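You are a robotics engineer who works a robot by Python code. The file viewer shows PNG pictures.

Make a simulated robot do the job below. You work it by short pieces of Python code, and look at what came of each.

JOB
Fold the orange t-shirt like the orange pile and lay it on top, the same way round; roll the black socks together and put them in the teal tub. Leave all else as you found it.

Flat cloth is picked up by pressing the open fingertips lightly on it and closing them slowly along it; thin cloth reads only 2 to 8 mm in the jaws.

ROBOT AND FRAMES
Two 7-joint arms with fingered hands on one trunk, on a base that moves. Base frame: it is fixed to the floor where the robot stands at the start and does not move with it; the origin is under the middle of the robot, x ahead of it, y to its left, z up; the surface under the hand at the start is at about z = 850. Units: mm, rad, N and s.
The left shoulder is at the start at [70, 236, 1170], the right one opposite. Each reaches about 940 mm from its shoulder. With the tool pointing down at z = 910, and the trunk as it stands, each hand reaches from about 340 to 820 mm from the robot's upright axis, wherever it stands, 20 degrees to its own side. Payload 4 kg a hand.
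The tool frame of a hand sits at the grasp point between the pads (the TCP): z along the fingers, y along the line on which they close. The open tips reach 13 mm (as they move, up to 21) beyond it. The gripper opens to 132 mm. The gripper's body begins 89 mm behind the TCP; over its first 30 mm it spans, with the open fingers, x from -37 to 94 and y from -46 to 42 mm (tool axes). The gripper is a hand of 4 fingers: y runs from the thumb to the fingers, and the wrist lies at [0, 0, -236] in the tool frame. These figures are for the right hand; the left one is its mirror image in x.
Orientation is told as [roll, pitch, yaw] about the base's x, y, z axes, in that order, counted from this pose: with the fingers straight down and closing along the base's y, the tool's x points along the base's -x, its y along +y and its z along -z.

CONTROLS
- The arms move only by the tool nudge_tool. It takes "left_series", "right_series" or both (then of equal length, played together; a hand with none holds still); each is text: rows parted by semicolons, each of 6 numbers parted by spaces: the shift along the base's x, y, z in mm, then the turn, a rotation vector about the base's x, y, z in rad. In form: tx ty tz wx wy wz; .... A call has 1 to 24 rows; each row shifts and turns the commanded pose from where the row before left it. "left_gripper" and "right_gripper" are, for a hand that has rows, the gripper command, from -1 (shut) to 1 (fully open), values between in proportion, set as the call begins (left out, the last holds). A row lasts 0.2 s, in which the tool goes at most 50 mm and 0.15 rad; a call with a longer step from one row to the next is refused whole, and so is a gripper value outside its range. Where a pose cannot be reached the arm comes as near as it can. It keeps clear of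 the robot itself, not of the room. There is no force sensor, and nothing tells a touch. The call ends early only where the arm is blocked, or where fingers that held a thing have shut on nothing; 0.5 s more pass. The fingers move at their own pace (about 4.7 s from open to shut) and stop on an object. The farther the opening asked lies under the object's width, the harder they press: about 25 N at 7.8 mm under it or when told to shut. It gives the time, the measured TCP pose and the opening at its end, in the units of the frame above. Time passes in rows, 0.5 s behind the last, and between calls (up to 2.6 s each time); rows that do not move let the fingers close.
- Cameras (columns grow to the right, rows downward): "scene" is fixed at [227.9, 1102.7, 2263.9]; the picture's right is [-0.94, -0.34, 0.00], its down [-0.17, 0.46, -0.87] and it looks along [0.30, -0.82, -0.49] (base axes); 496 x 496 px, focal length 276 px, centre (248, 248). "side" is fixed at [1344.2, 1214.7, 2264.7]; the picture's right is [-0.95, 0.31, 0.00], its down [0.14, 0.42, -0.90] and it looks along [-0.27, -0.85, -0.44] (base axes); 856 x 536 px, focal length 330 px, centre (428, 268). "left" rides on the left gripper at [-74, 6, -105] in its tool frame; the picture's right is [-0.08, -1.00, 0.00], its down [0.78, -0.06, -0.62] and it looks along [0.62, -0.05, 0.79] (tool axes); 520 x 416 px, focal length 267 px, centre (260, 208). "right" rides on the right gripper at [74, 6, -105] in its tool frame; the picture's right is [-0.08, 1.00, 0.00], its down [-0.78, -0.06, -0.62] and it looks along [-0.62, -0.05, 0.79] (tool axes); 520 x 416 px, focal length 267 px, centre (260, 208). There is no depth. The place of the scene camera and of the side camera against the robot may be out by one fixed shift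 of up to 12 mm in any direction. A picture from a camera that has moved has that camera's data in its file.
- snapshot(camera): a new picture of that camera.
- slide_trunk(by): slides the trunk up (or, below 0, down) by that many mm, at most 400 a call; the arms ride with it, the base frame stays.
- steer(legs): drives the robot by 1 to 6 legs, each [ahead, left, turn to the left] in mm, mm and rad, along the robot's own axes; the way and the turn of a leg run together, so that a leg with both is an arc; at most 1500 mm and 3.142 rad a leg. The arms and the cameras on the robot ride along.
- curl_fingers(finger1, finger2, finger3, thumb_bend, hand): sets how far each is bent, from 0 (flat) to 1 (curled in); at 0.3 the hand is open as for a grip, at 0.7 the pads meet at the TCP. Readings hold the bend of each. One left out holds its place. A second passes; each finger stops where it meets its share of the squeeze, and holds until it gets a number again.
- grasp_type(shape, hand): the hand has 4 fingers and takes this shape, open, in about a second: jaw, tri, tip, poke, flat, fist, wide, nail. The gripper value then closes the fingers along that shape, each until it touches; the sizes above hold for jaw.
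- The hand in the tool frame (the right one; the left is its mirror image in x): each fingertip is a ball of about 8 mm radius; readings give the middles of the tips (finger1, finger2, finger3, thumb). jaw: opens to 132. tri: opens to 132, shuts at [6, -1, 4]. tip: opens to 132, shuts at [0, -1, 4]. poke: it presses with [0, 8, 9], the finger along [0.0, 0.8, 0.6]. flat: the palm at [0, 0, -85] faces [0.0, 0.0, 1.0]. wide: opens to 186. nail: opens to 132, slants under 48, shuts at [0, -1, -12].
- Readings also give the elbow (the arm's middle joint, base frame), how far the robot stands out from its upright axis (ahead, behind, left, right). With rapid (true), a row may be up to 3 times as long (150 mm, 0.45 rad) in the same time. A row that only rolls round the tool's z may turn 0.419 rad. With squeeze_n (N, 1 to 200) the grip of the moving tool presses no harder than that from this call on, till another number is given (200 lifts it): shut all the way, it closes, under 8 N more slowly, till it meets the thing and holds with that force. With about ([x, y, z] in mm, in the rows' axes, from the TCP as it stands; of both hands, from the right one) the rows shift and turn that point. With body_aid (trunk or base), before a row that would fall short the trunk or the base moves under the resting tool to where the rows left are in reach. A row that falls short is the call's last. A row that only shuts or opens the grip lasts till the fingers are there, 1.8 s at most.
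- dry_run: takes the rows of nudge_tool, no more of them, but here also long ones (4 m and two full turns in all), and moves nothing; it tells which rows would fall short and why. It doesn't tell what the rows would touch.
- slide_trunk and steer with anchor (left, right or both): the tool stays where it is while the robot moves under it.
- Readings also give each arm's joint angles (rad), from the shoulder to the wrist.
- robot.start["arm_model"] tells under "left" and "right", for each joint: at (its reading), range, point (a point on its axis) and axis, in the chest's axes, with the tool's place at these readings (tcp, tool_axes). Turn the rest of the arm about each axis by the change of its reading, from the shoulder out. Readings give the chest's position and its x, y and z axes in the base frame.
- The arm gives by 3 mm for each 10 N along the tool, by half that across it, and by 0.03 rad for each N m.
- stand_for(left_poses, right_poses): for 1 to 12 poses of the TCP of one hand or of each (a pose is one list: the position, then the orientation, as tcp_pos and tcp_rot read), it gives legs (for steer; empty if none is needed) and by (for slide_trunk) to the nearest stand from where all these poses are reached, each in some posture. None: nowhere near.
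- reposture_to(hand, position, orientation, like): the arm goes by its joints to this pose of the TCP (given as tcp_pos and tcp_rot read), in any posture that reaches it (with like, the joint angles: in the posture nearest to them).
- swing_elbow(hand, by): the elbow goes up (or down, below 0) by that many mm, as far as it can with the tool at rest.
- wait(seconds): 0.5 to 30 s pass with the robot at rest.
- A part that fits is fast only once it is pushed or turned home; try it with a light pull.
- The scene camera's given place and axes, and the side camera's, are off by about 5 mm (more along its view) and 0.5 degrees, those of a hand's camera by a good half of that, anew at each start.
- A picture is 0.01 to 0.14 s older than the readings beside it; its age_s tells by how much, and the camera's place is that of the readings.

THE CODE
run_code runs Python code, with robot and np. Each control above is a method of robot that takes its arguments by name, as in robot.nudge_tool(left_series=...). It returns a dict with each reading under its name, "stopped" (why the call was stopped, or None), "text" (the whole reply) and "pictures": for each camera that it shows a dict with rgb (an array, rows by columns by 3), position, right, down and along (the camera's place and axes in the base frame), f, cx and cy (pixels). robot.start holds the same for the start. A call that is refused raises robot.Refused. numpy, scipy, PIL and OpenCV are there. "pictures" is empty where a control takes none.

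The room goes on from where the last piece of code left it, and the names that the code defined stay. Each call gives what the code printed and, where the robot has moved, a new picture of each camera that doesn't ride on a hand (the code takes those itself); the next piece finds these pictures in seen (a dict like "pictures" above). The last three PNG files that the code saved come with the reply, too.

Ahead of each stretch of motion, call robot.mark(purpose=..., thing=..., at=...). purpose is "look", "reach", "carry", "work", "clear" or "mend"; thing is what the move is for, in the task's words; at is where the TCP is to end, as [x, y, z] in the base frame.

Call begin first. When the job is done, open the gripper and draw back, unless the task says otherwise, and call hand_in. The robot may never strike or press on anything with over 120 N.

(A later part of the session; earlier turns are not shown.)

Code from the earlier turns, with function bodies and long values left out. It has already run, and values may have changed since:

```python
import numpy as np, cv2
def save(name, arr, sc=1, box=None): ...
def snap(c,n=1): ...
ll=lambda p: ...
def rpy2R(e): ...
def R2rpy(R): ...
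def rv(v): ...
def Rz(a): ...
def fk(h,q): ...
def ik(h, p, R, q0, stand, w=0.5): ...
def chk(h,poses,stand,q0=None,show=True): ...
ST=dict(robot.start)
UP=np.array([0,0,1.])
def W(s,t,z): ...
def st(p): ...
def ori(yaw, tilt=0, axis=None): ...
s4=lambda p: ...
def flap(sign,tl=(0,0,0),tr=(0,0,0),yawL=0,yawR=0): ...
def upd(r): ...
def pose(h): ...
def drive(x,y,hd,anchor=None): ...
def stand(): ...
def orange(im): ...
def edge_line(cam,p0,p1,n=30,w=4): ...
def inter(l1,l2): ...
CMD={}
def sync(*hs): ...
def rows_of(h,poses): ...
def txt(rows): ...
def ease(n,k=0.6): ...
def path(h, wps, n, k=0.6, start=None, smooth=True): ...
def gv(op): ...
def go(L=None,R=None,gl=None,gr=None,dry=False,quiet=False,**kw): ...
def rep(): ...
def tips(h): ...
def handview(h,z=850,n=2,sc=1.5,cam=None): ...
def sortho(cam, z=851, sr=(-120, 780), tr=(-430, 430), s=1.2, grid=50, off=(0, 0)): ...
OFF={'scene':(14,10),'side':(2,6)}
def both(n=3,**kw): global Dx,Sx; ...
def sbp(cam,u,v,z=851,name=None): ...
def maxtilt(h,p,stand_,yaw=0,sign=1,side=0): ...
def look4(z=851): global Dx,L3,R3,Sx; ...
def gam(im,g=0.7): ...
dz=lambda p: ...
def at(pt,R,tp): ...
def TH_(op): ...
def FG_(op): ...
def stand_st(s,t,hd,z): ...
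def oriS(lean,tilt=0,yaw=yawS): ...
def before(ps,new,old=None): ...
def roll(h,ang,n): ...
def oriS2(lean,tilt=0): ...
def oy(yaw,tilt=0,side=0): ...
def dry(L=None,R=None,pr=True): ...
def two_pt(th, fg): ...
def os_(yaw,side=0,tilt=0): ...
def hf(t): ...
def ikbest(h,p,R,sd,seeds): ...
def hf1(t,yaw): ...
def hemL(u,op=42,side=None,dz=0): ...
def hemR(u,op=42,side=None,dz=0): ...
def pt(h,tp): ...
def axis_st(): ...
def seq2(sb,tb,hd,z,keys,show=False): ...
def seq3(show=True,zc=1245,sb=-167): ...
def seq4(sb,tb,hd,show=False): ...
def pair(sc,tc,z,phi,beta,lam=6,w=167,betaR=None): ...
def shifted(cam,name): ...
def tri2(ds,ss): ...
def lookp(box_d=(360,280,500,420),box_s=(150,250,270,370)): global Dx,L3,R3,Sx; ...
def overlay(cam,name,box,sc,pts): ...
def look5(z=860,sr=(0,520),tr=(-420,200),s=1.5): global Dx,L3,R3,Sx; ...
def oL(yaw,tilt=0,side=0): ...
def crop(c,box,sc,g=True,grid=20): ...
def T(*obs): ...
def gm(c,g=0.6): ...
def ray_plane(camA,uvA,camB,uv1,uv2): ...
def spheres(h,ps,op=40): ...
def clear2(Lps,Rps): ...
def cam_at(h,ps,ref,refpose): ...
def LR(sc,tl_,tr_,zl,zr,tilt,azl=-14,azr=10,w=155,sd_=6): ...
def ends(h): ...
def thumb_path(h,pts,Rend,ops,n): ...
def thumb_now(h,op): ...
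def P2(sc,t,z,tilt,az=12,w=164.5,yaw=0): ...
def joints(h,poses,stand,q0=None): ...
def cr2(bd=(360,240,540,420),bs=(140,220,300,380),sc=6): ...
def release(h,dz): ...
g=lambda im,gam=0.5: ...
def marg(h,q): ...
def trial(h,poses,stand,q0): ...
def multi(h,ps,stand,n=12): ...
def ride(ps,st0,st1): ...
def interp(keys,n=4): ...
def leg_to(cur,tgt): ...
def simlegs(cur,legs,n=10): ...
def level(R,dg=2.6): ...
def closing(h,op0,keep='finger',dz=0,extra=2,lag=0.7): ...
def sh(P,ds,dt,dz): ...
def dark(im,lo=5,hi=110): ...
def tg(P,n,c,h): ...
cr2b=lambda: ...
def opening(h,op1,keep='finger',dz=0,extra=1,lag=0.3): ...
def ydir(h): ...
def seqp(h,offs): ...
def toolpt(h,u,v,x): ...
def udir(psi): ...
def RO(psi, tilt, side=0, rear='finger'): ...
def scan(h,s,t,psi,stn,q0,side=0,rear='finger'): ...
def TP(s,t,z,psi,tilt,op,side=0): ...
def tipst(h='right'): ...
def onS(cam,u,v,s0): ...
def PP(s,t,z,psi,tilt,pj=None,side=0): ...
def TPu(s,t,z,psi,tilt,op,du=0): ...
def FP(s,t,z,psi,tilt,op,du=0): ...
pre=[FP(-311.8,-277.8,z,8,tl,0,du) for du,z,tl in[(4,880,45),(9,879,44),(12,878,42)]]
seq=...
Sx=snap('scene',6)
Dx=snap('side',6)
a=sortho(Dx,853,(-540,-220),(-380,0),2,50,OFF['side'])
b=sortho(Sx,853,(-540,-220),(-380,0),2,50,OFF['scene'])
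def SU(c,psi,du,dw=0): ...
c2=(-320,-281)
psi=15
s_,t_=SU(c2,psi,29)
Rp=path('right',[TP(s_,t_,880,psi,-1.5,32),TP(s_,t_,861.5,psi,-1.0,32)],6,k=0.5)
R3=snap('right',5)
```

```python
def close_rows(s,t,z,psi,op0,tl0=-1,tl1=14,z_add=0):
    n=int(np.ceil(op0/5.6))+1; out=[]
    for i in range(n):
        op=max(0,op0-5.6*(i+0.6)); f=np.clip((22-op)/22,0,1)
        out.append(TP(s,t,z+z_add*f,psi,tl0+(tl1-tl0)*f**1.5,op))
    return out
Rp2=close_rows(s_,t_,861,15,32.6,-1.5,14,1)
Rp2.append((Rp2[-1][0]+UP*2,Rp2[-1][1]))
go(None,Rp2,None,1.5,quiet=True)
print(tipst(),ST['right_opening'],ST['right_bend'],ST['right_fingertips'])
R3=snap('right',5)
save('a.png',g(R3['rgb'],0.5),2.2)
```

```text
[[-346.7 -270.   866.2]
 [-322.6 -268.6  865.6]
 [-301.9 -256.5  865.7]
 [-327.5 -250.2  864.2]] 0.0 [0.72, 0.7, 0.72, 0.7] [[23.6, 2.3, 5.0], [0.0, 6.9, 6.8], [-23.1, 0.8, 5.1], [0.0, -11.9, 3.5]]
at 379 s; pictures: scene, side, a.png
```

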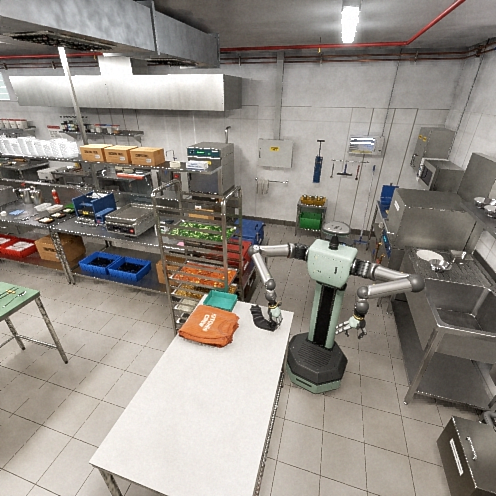

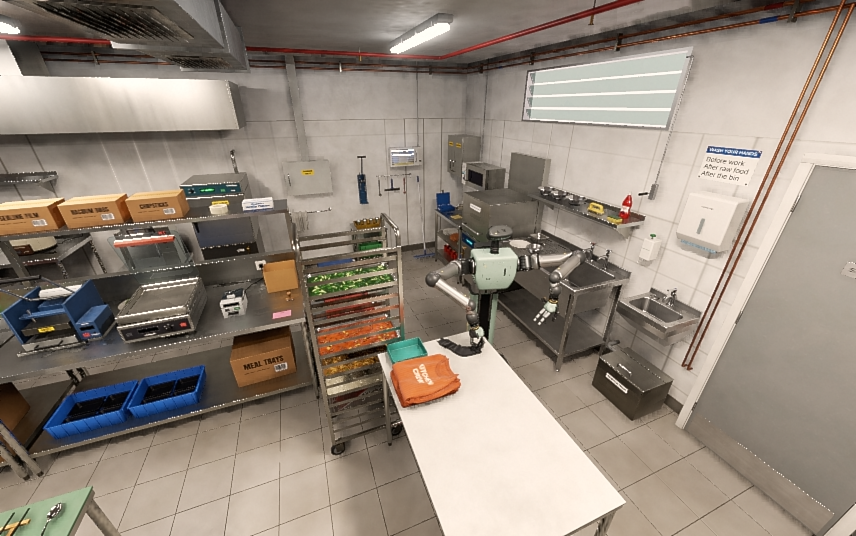

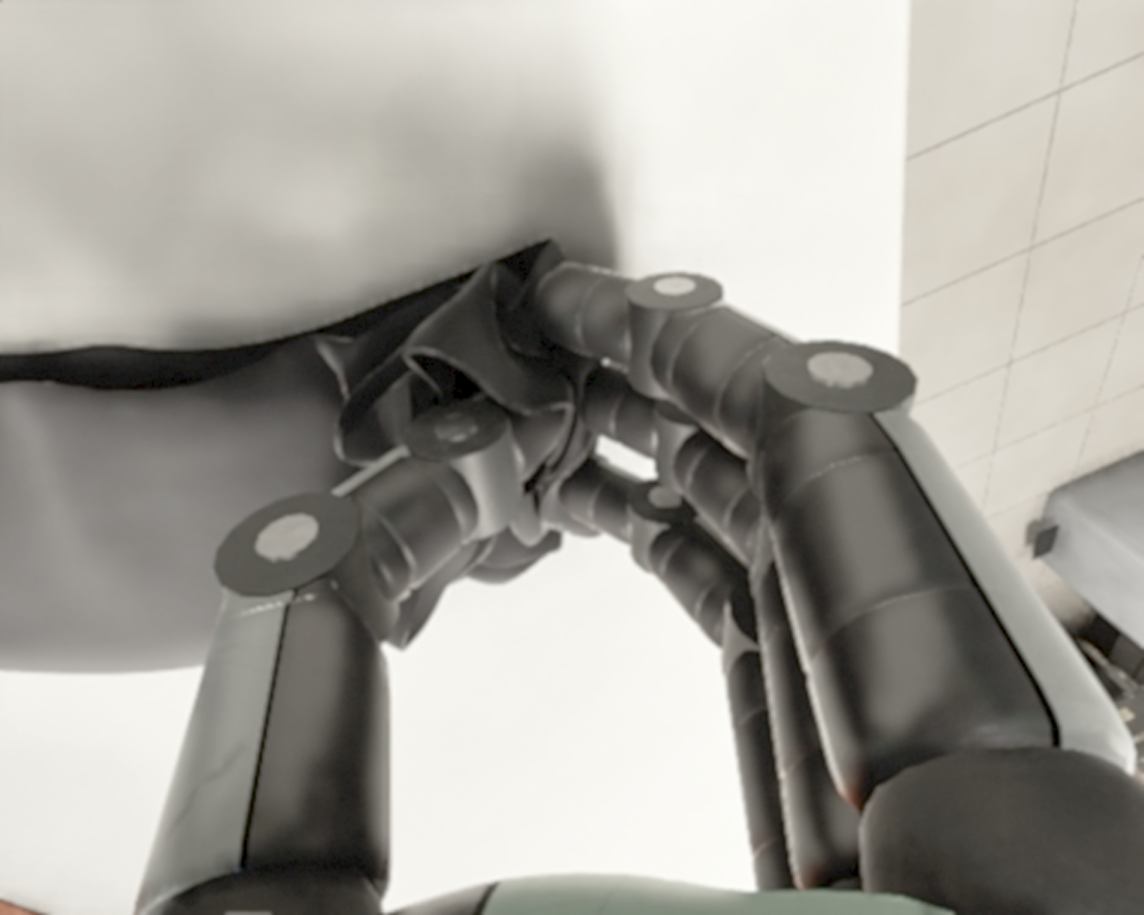

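```python
Rp=path('right',[PP(-326,-252,884,15,22),PP(-328,-230,899,17,34),PP(-332,-200,890,19,45)],9,k=0.5)
go(None,Rp,quiet=True)
print(tipst(),ST['right_opening'],ST['right_bend'],ST['right_fingertips'])
R3=snap('right',5)
save('a.png',g(R3['rgb'],0.5),2.2)
Sx=snap('scene',6); Dx=snap('side',6); cr2b()
```

```text
[[-356.2 -200.1  889.9]
 [-326.9 -213.2  898.3]
 [-313.1 -183.2  887.3]
 [-333.3 -197.2  895.2]] 0.0 [0.77, 0.65, 0.78, 0.74] [[23.1, -7.3, -0.4], [-0.3, 14.1, 9.3], [-23.1, -10.6, 0.3], [0.5, -0.2, -0.7]]
at 383 s; pictures: scene, side, a.png, b.png
```

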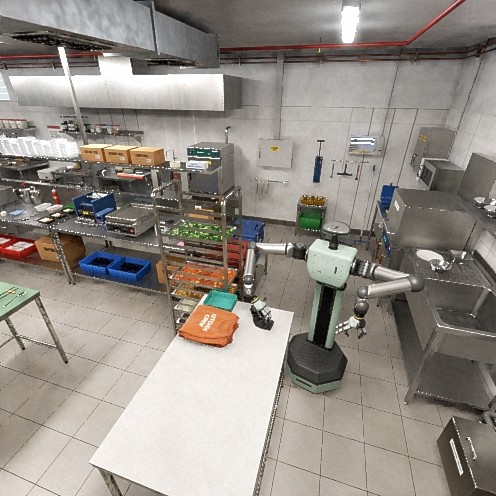

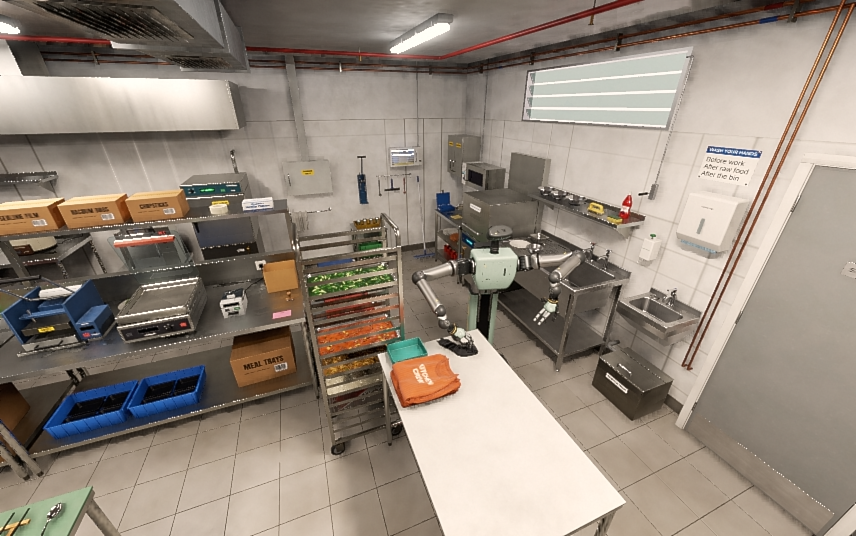

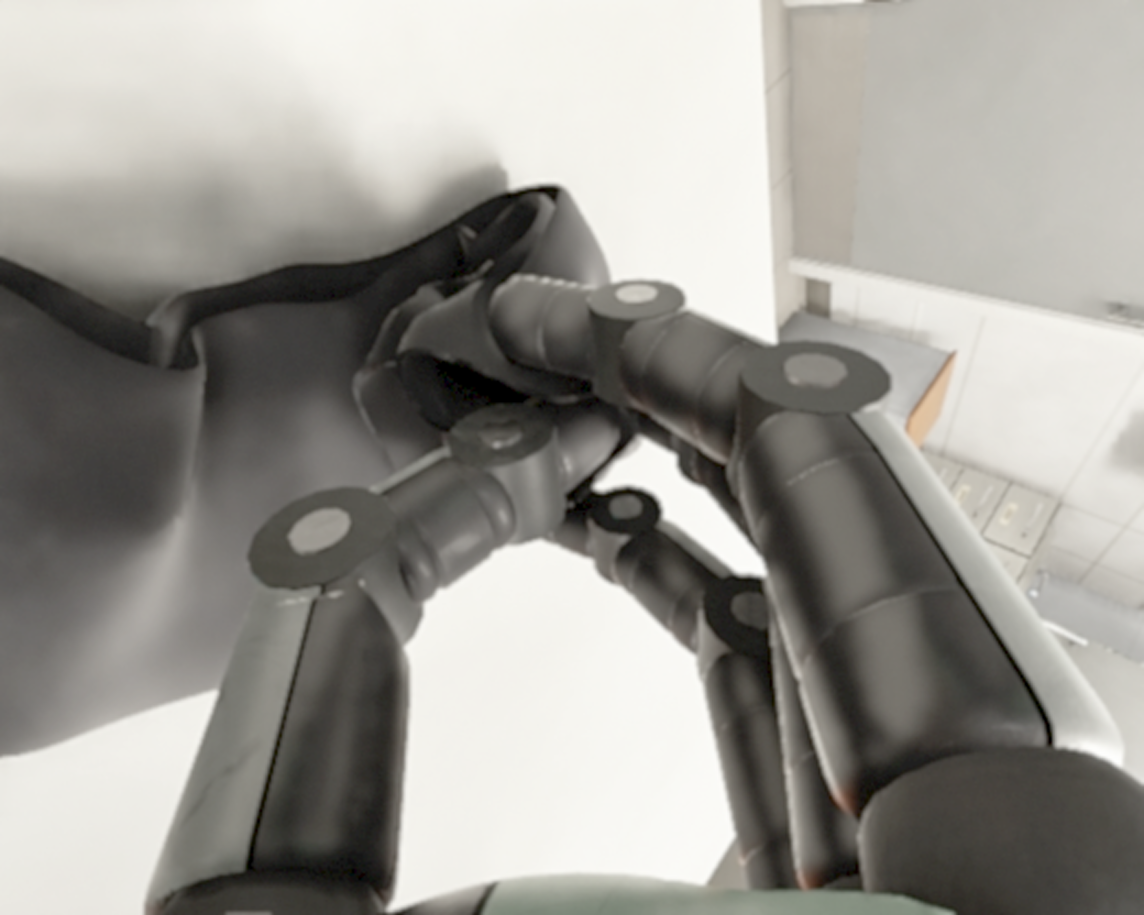

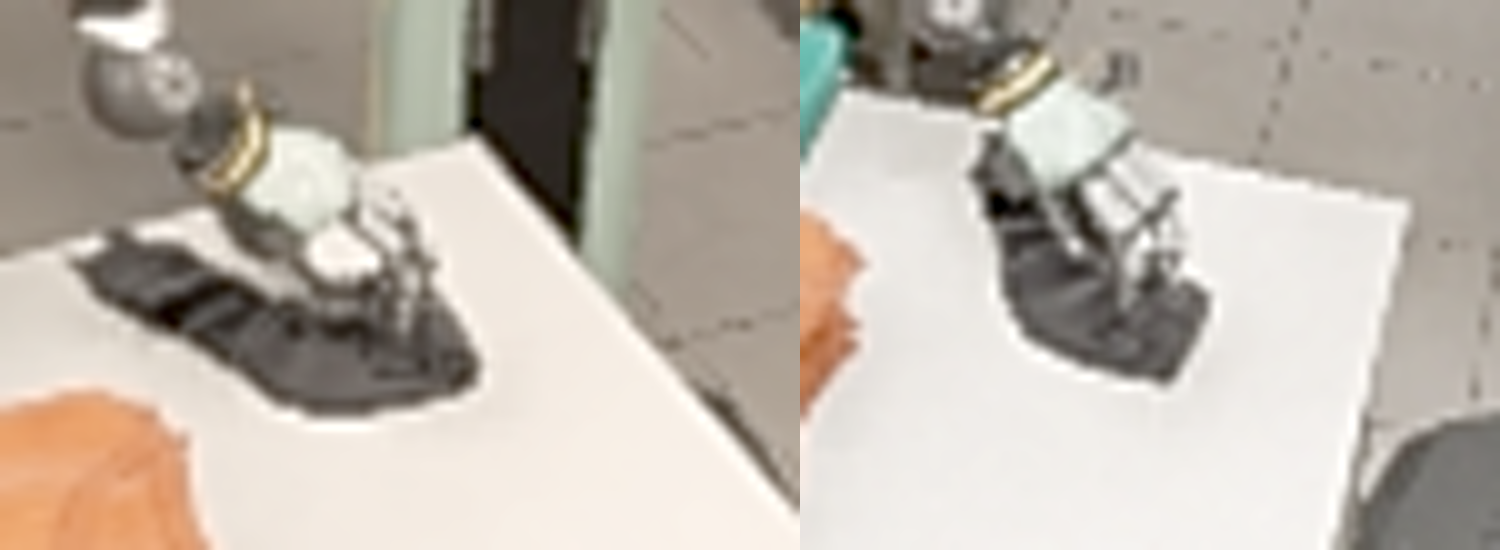

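```python
def nominalF(h='right',op=0):
    p,R=CMD[h]; f=p+R@np.array([0,op/2+7.5,5.3]); return (*st(f),f[2])
F0=nominalF(); print(np.round(F0,1))
psi=20
pre=[FP(F0[0],F0[1],z,psi,tl,0,du) for du,z,tl in[(6,894,45),(14,889,45),(20,884,43)]]
seq=[(22,882,40,0),(23,880.5,34,2),(24,879.5,27,7),(25,878.5,19,12.5),(26,876,11,18),(27,873,3,23.5),(27,869.5,-4,29),(27,867,-6,34.5),(27,867,-6,38),(27,872,-5,38),(26,883,-4,38),(22,895,-3,38),(12,903,-2,38),(-4,905,-2,38),(-19,905,-2,38),(-28,904,-2,38)]
Rp=[FP(F0[0],F0[1],z,psi,tl,op,du) for du,z,tl,op in seq]
go(None,pre,quiet=True)
R4=snap('right',2)
go(None,Rp,None,38,quiet=True)
print(tipst(),ST['right_opening'])
R3=snap('right',5)
save('a.png',g(R3['rgb'],0.5),2.2)
save('c.png',g(sortho(R3,865,(-460,-240),(-280,-80),4,20),0.5))
Sx=snap('scene',6); Dx=snap('side',6); cr2b()
```

```text
[-329.7 -206.8  896.2]
[[-341.5 -239.3  904.9]
 [-319.4 -231.8  904. ]
 [-298.5 -222.8  904.4]
 [-338.5 -179.2  908. ]] 37.6
at 388 s; pictures: scene, side, a.png, c.png, b.png
```

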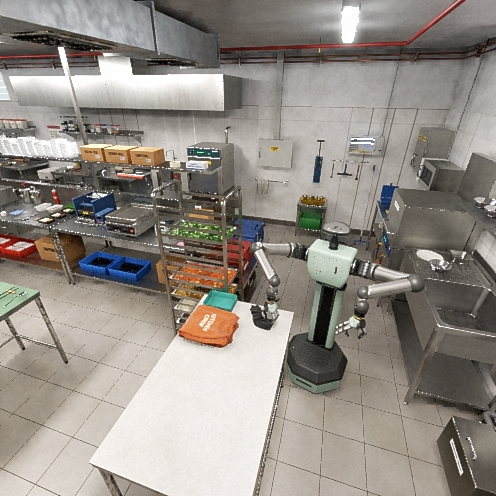

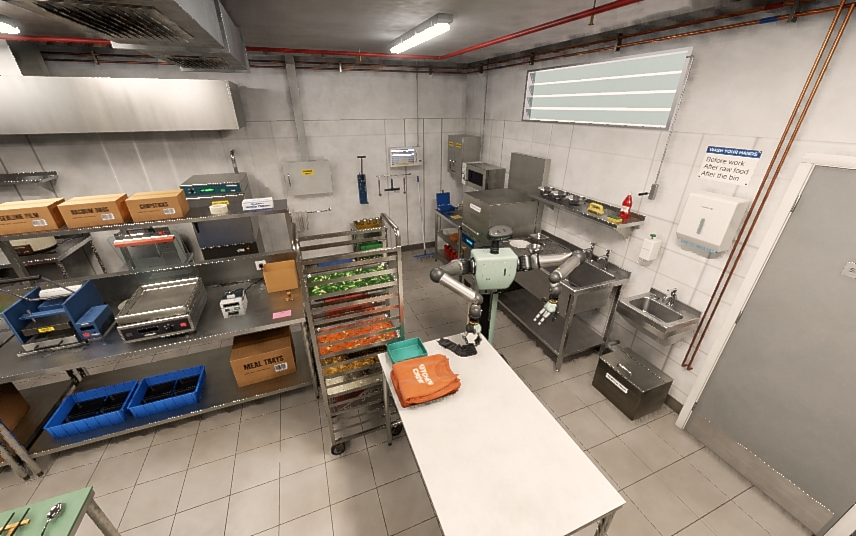

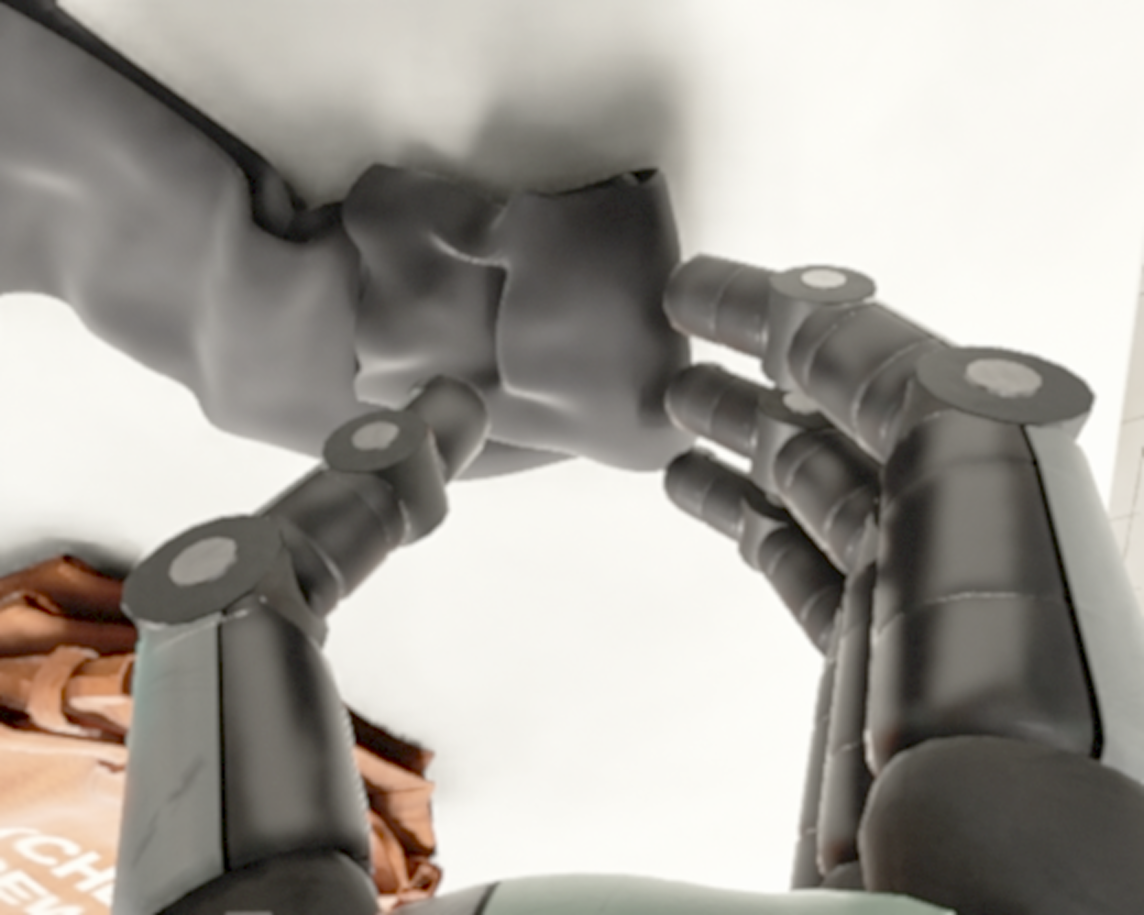

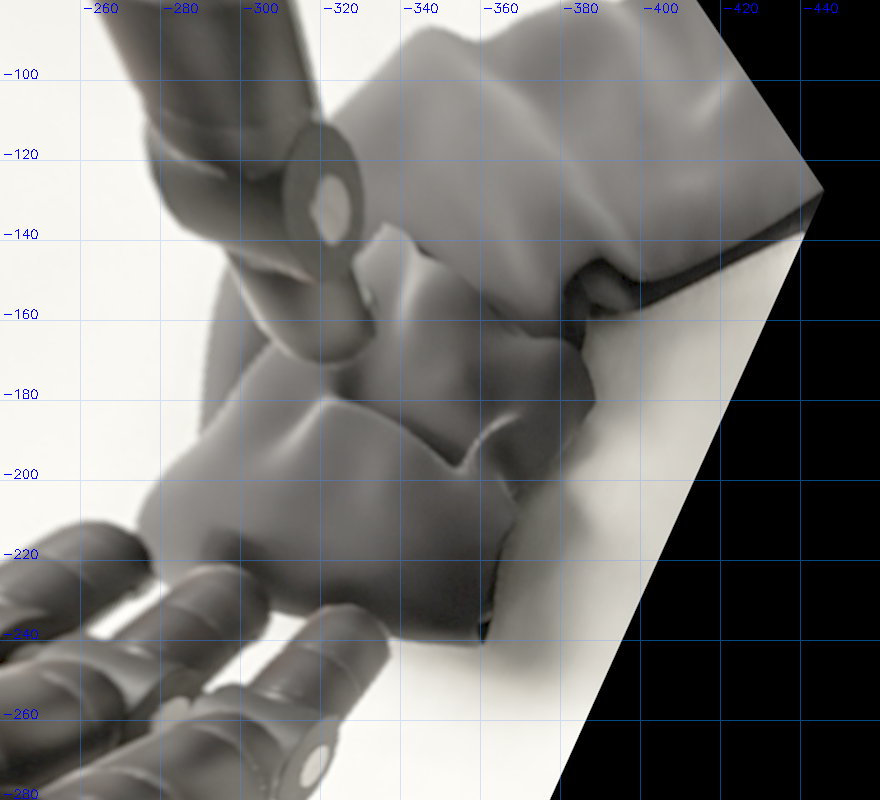

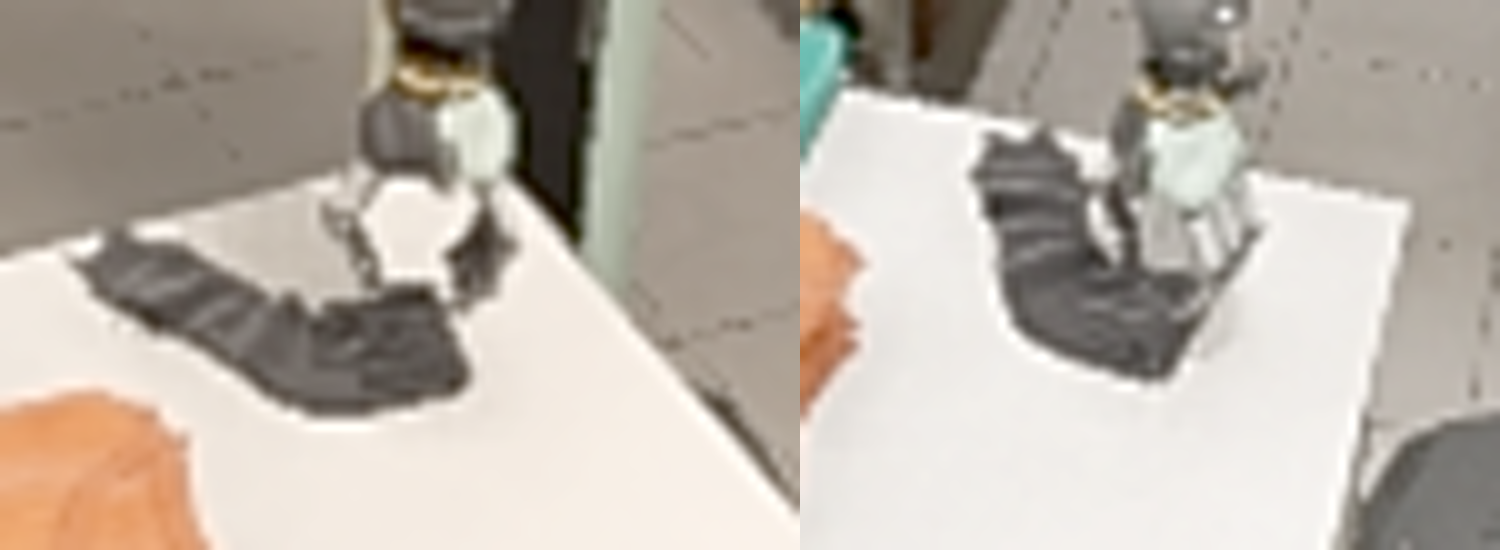

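```python
c3=(-319,-231); psi=19
s_,t_=SU(c3,psi,35)
Rp=path('right',[TP(s_,t_,890,psi,-4,38),TP(s_,t_,865,psi,-4.5,38)],7,k=0.5)
go(None,Rp,quiet=True)
print(tipst(),pose('right')[0]-CMD['right'][0])
R3=snap('right',5)
save('a.png',g(R3['rgb'],0.5),2.2)
```

```text
[[-333.8 -256.2  860.6]
 [-311.7 -248.9  859.7]
 [-290.6 -240.2  860.1]
 [-330.  -196.4  866.5]] [1.4 0.3 1.5]
at 390 s; pictures: scene, side, a.png
```

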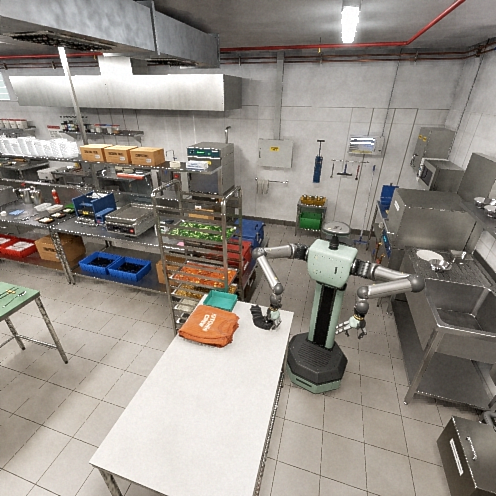

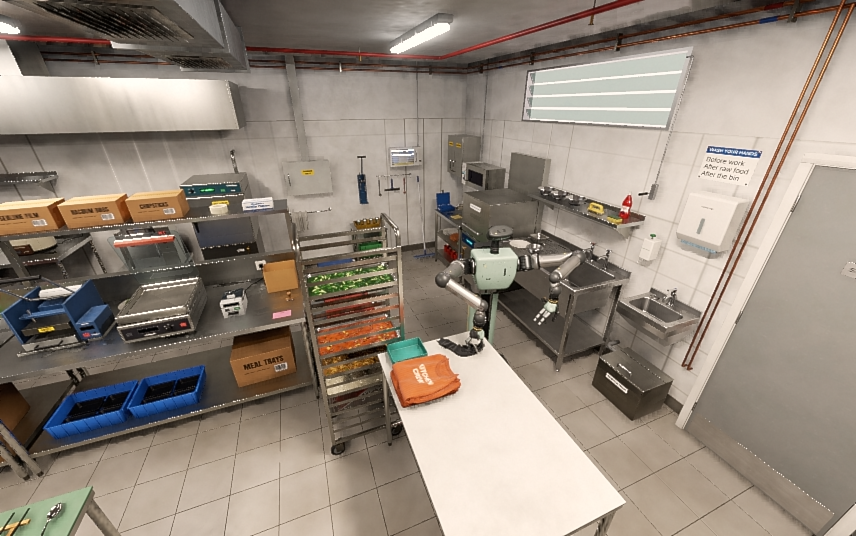

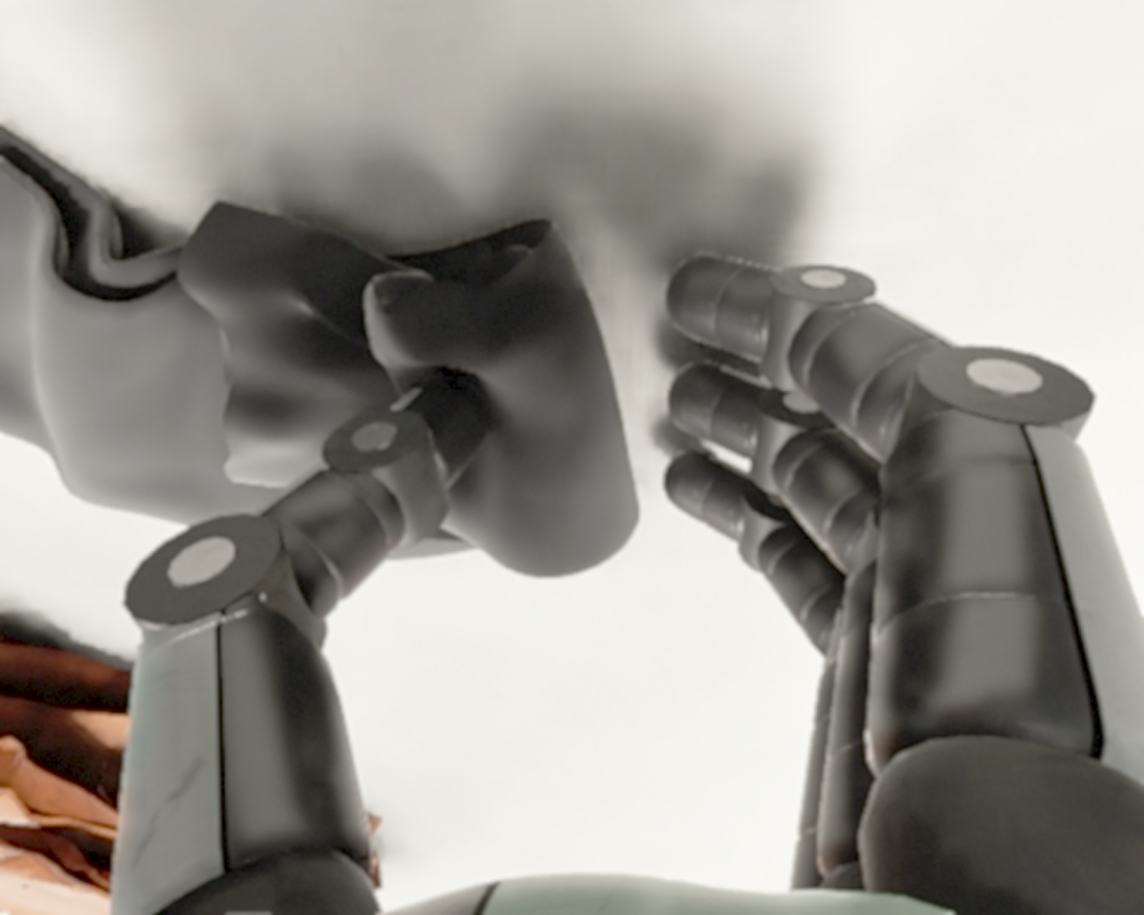

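```python
R3=snap('right',20)
save('a.png',dark(R3['rgb'][60:280,0:320],5,100),4.5)
save('b.png',dark(R4['rgb'][40:280,40:340],5,100),4)
Dx=snap('side',20); Sx=snap('scene',20)
a=cv2.resize(dark(Dx['rgb'][332:362,435:485],20,100),None,fx=16,fy=16,interpolation=cv2.INTER_CUBIC)
b=cv2.resize(dark(Sx['rgb'][303:333,243:283],20,100),None,fx=16,fy=16,interpolation=cv2.INTER_CUBIC)
save('c.png',np.hstack([a,b]))
```

```text
at 390 s; pictures: a.png, b.png, c.png
```

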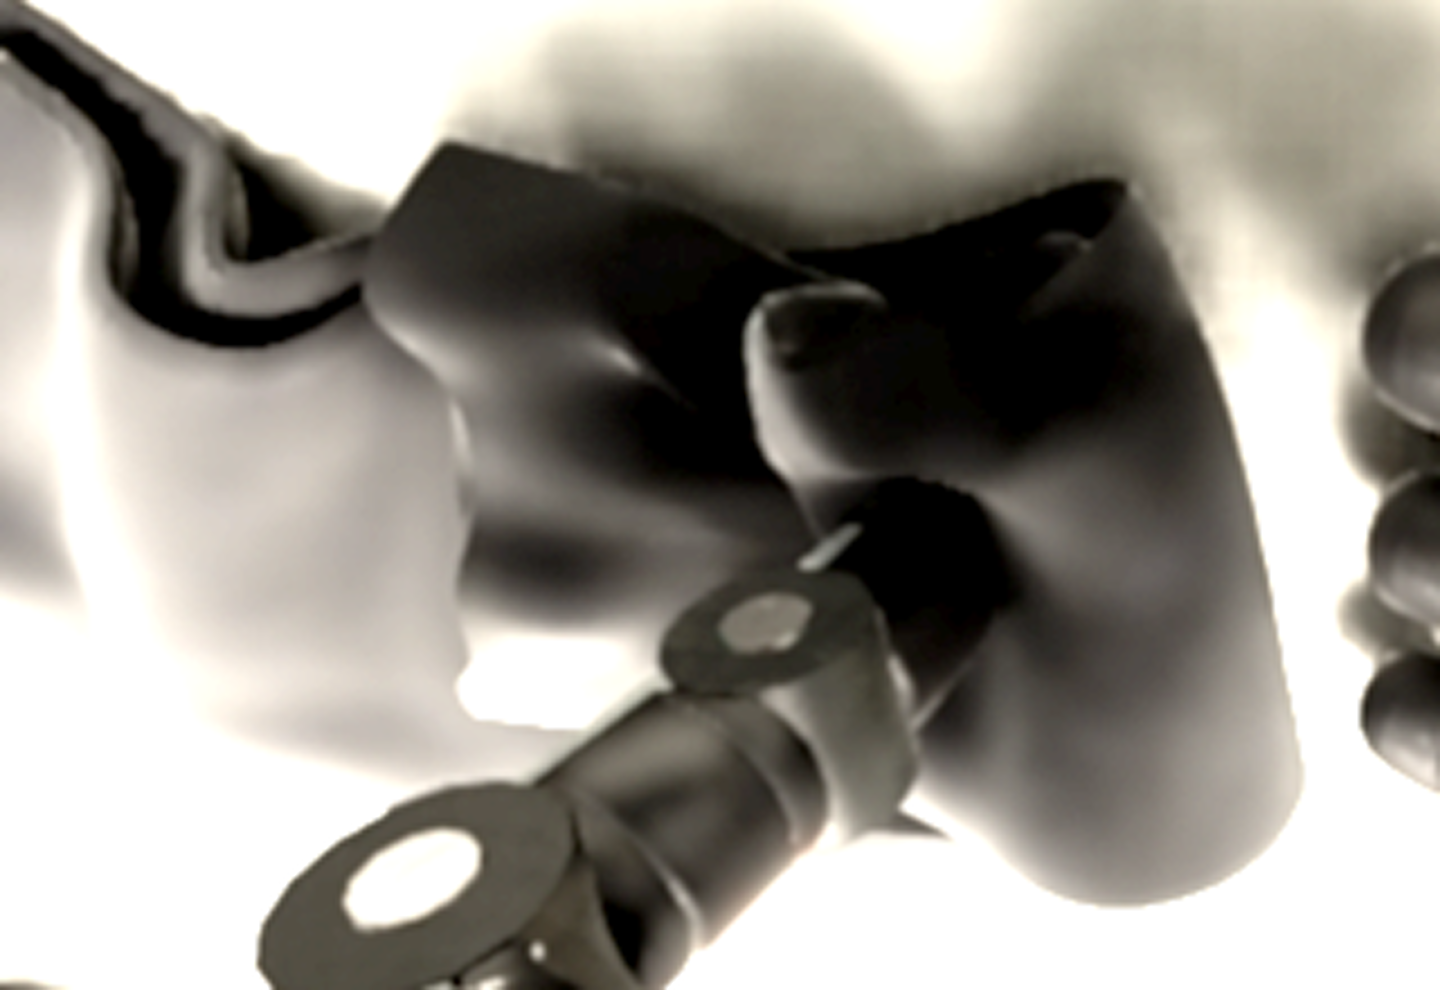

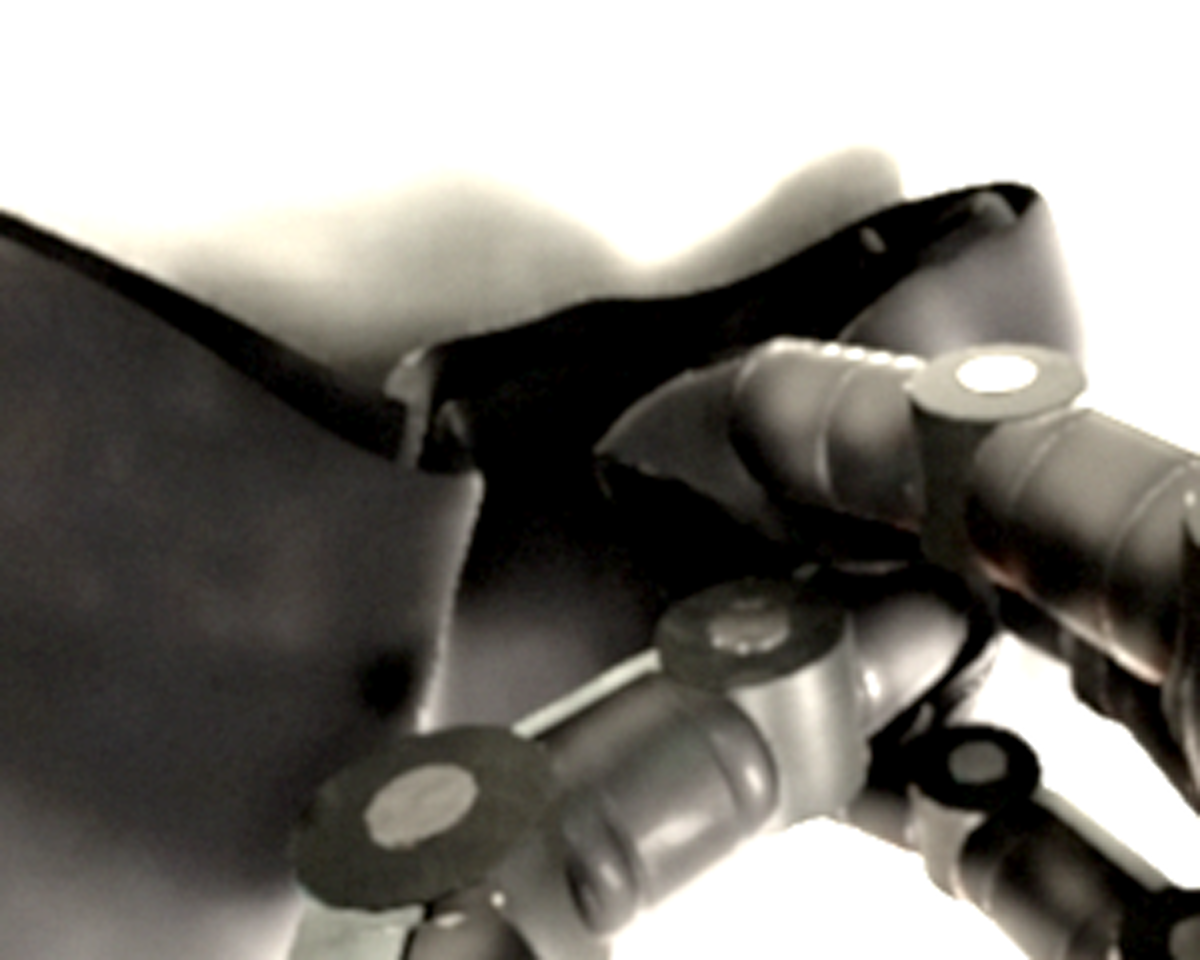

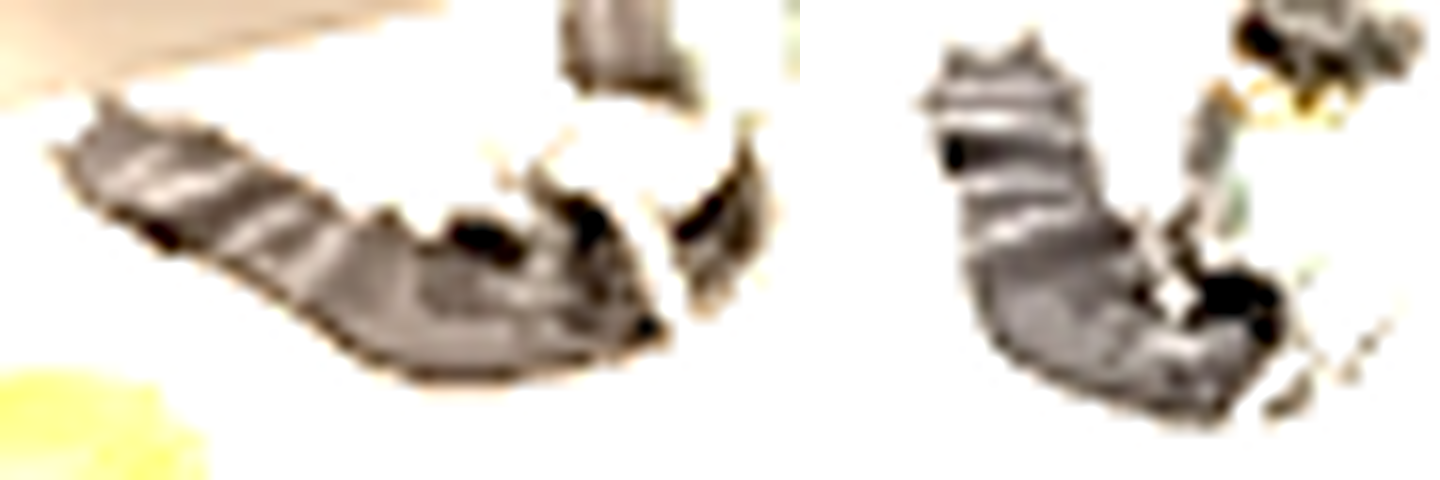

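```python
robot.mark(purpose='mend',thing='black socks, taken by the toes to start the roll afresh',at=[float(v) for v in W(-428,-94,864)])
p,R=CMD['right']
hov=(W(-425,-97,925),RO(64,0))
Rp=path('right',[(p+UP*30,R),(W(-365,-160,925),RO(40,0)),hov],12,k=0.6)
go(None,Rp,None,44,quiet=True)
R3=snap('right',10)
save('a.png',g(R3['rgb'],0.5),2.2)
save('c.png',g(sortho(R3,857,(-530,-310),(-200,0),4,20),0.5))
```

```text
at 393 s; pictures: scene, side, a.png, c.png
```

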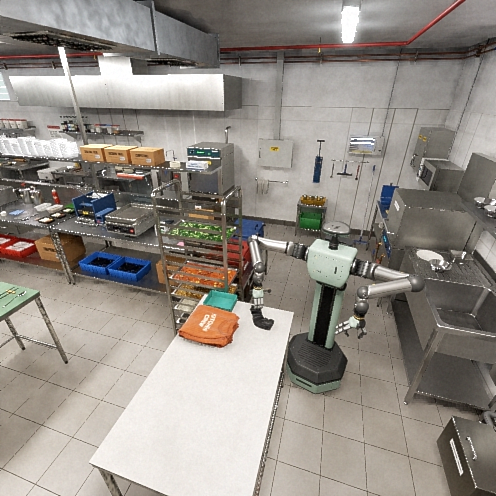

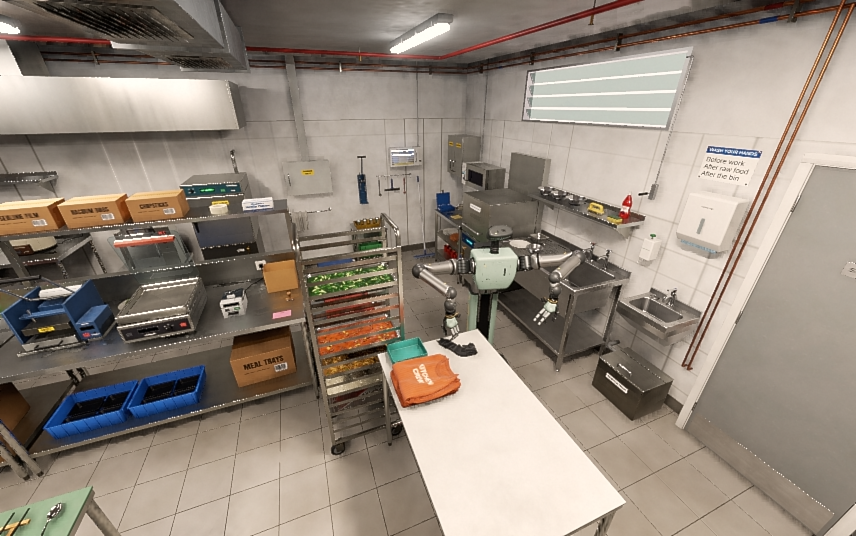

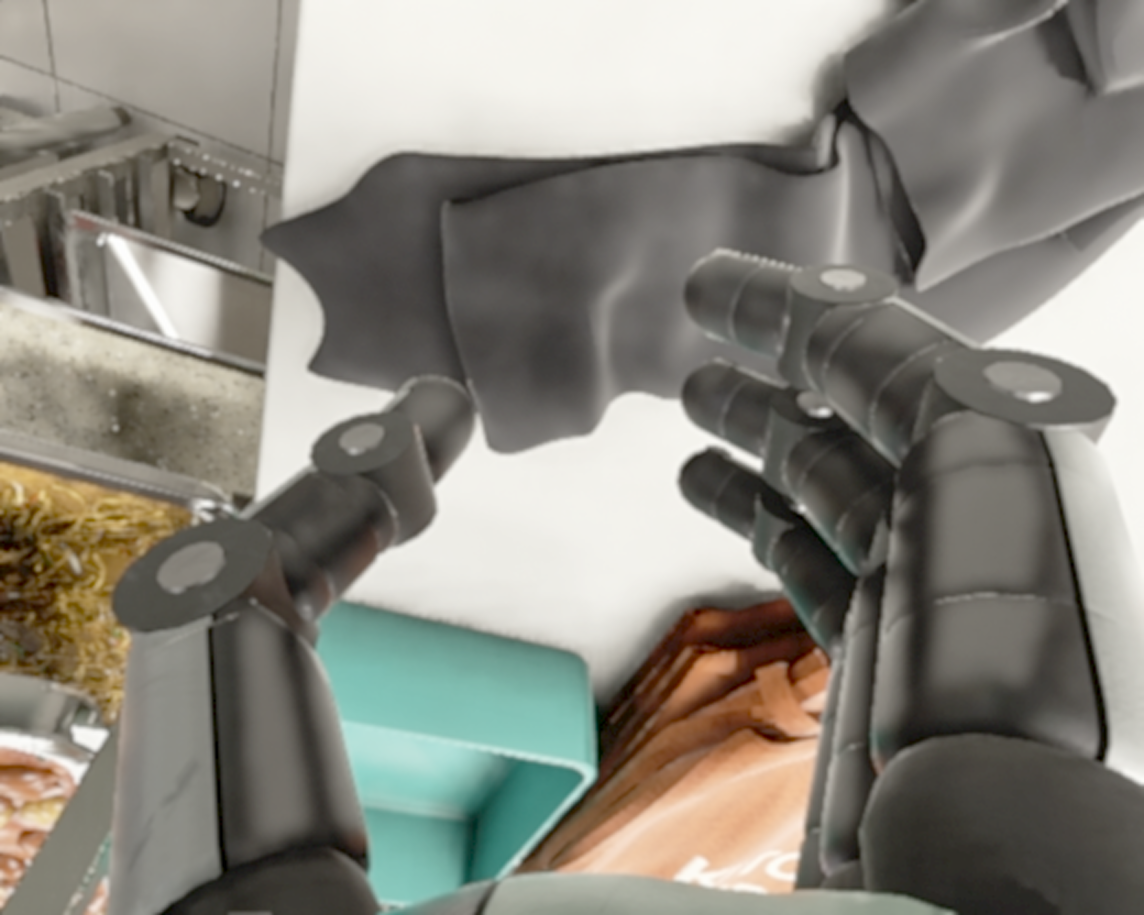

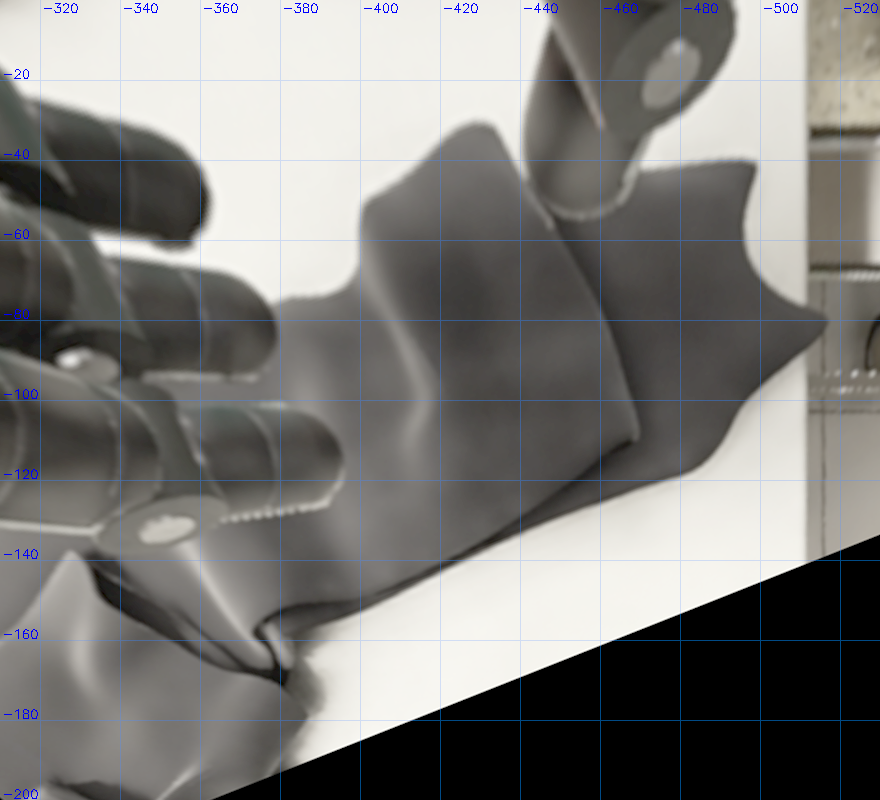

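```python
upd(robot.grasp_type(shape='tip',hand='right')); 
Rl=RO(64,2.0)
gR=at(W(-450,-84,859.5),Rl,(0,-30.5,2.8))
Rp=path('right',[(gR[0]+UP*30,Rl),gR],18,k=0.5)
go(None,Rp,None,42)
print(tipst())
R3=snap('right',5)
save('a.png',g(R3['rgb'],0.5),2.2)
```

```text
left [  26.1 -261.8  985.5] st [-262.5 -747.7] err [ 2.3 -0.3  0.5] rot err 0.003 open 46.9 bend [0.02, 0.56, 0.02, 0.56] tips [[-22.9, 102.4, -12.2], [0.1, 31.5, 5.4], [23.2, 101.8, -11.4], [0.2, -32.7, 3.9]] q [2.19, 0.983, -2.157, 2.187, -1.339, 0.237, 1.384]
right [ 686.2 -385.7  865.4] st [-423.   -95.6] err [ 1.8 -0.2  2. ] rot err 0.006 open 42.8 bend [0.01, 0.57, 0.0, 0.57] tips [[23.2, 103.3, -11.9], [-0.3, 29.2, 4.6], [-22.6, 102.4, -12.4], [0.0, -30.9, 3.3]] q [1.897, 1.203, -2.196, 2.009, -1.201, -0.035, 1.627]
t 397.5 chest z 1244.6
[[-340.8 -161.7  880.4]
 [-396.5 -108.2  861.7]
 [-321.5 -120.1  881.1]
 [-450.7  -82.   861.1]]
at 398 s; pictures: scene, side, a.png
```

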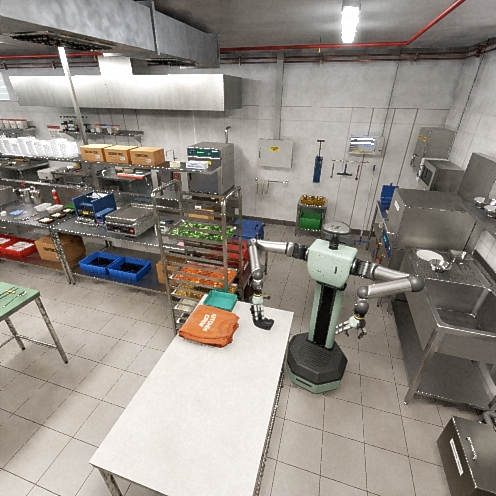

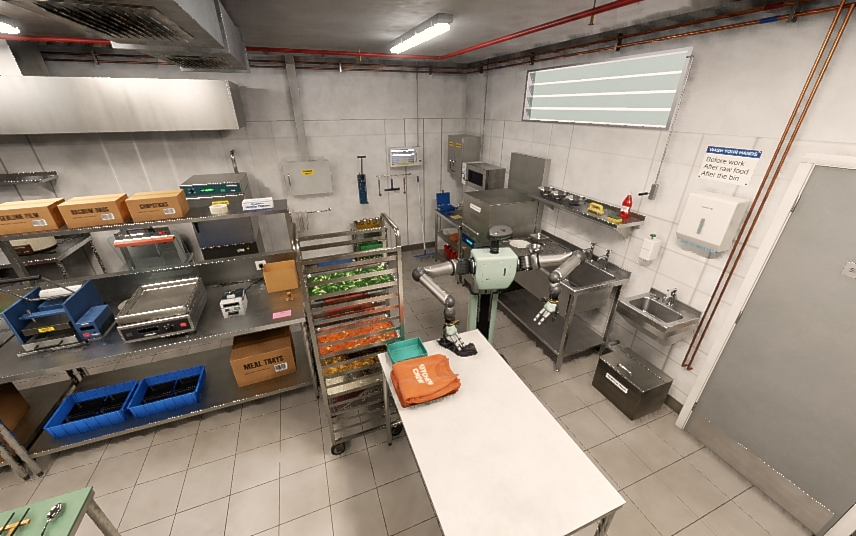

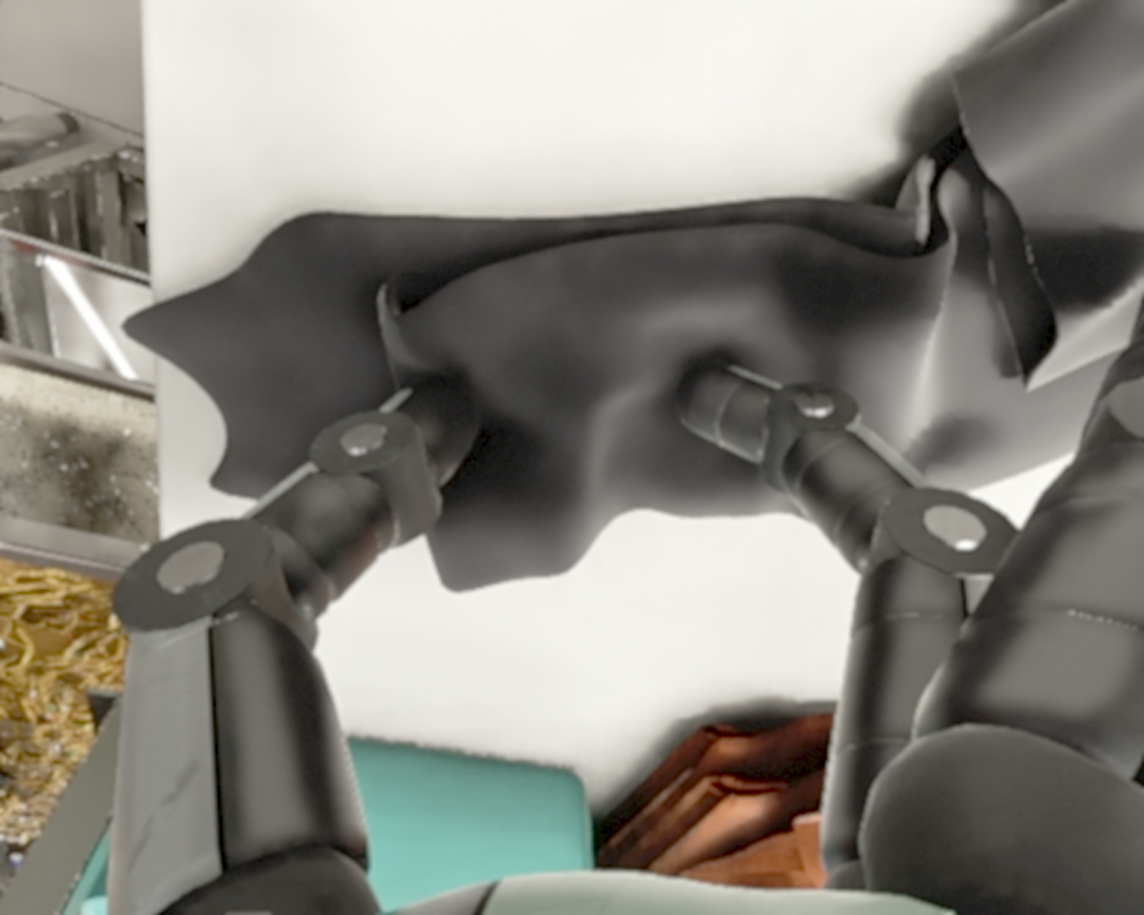

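```python
Rp=closing('right',42.8,dz=-1.2)
go(None,Rp,None,0,squeeze_n=20,quiet=True)
print(ST['right_fingertips'])
p,R=CMD['right']
Rp=path('right',[(p+UP*30,R),(p+UP*85-udir(64)*18,R)],7,k=0.5)
go(None,Rp)
R3=snap('right',5)
save('a.png',g(R3['rgb'],0.5),2.2)
Sx=snap('scene',6); Dx=snap('side',6); cr2b()
```

```text
[[23.2, 99.2, -9.1], [-0.6, 3.6, 5.3], [-23.6, 100.0, -9.9], [0.2, -18.8, 2.4]]
left [  26.4 -261.5  985.4] st [-262.2 -747.4] err [ 2.6 -0.   0.4] rot err 0.005 open 46.9 bend [0.02, 0.56, 0.02, 0.56] tips [[-22.9, 102.4, -12.2], [0.1, 31.5, 5.4], [23.2, 101.8, -11.4], [0.2, -32.7, 3.9]] q [2.19, 0.983, -2.155, 2.189, -1.34, 0.237, 1.384]
right [ 666.6 -351.4  947. ] st [-387.7 -113.2] err [ 1.4 -0.3 -0.2] rot err 0.006 open 4.9 bend [0.16, 0.72, 0.27, 0.64] tips [[23.1, 87.8, 0.1], [-0.6, 3.6, 5.3], [-23.4, 76.5, 3.9], [-0.7, -17.8, 2.8]] q [2.028, 1.121, -2.098, 1.998, -1.349, 0.127, 1.707]
t 401.9 chest z 1244.3
at 402 s; pictures: scene, side, a.png, b.png
```

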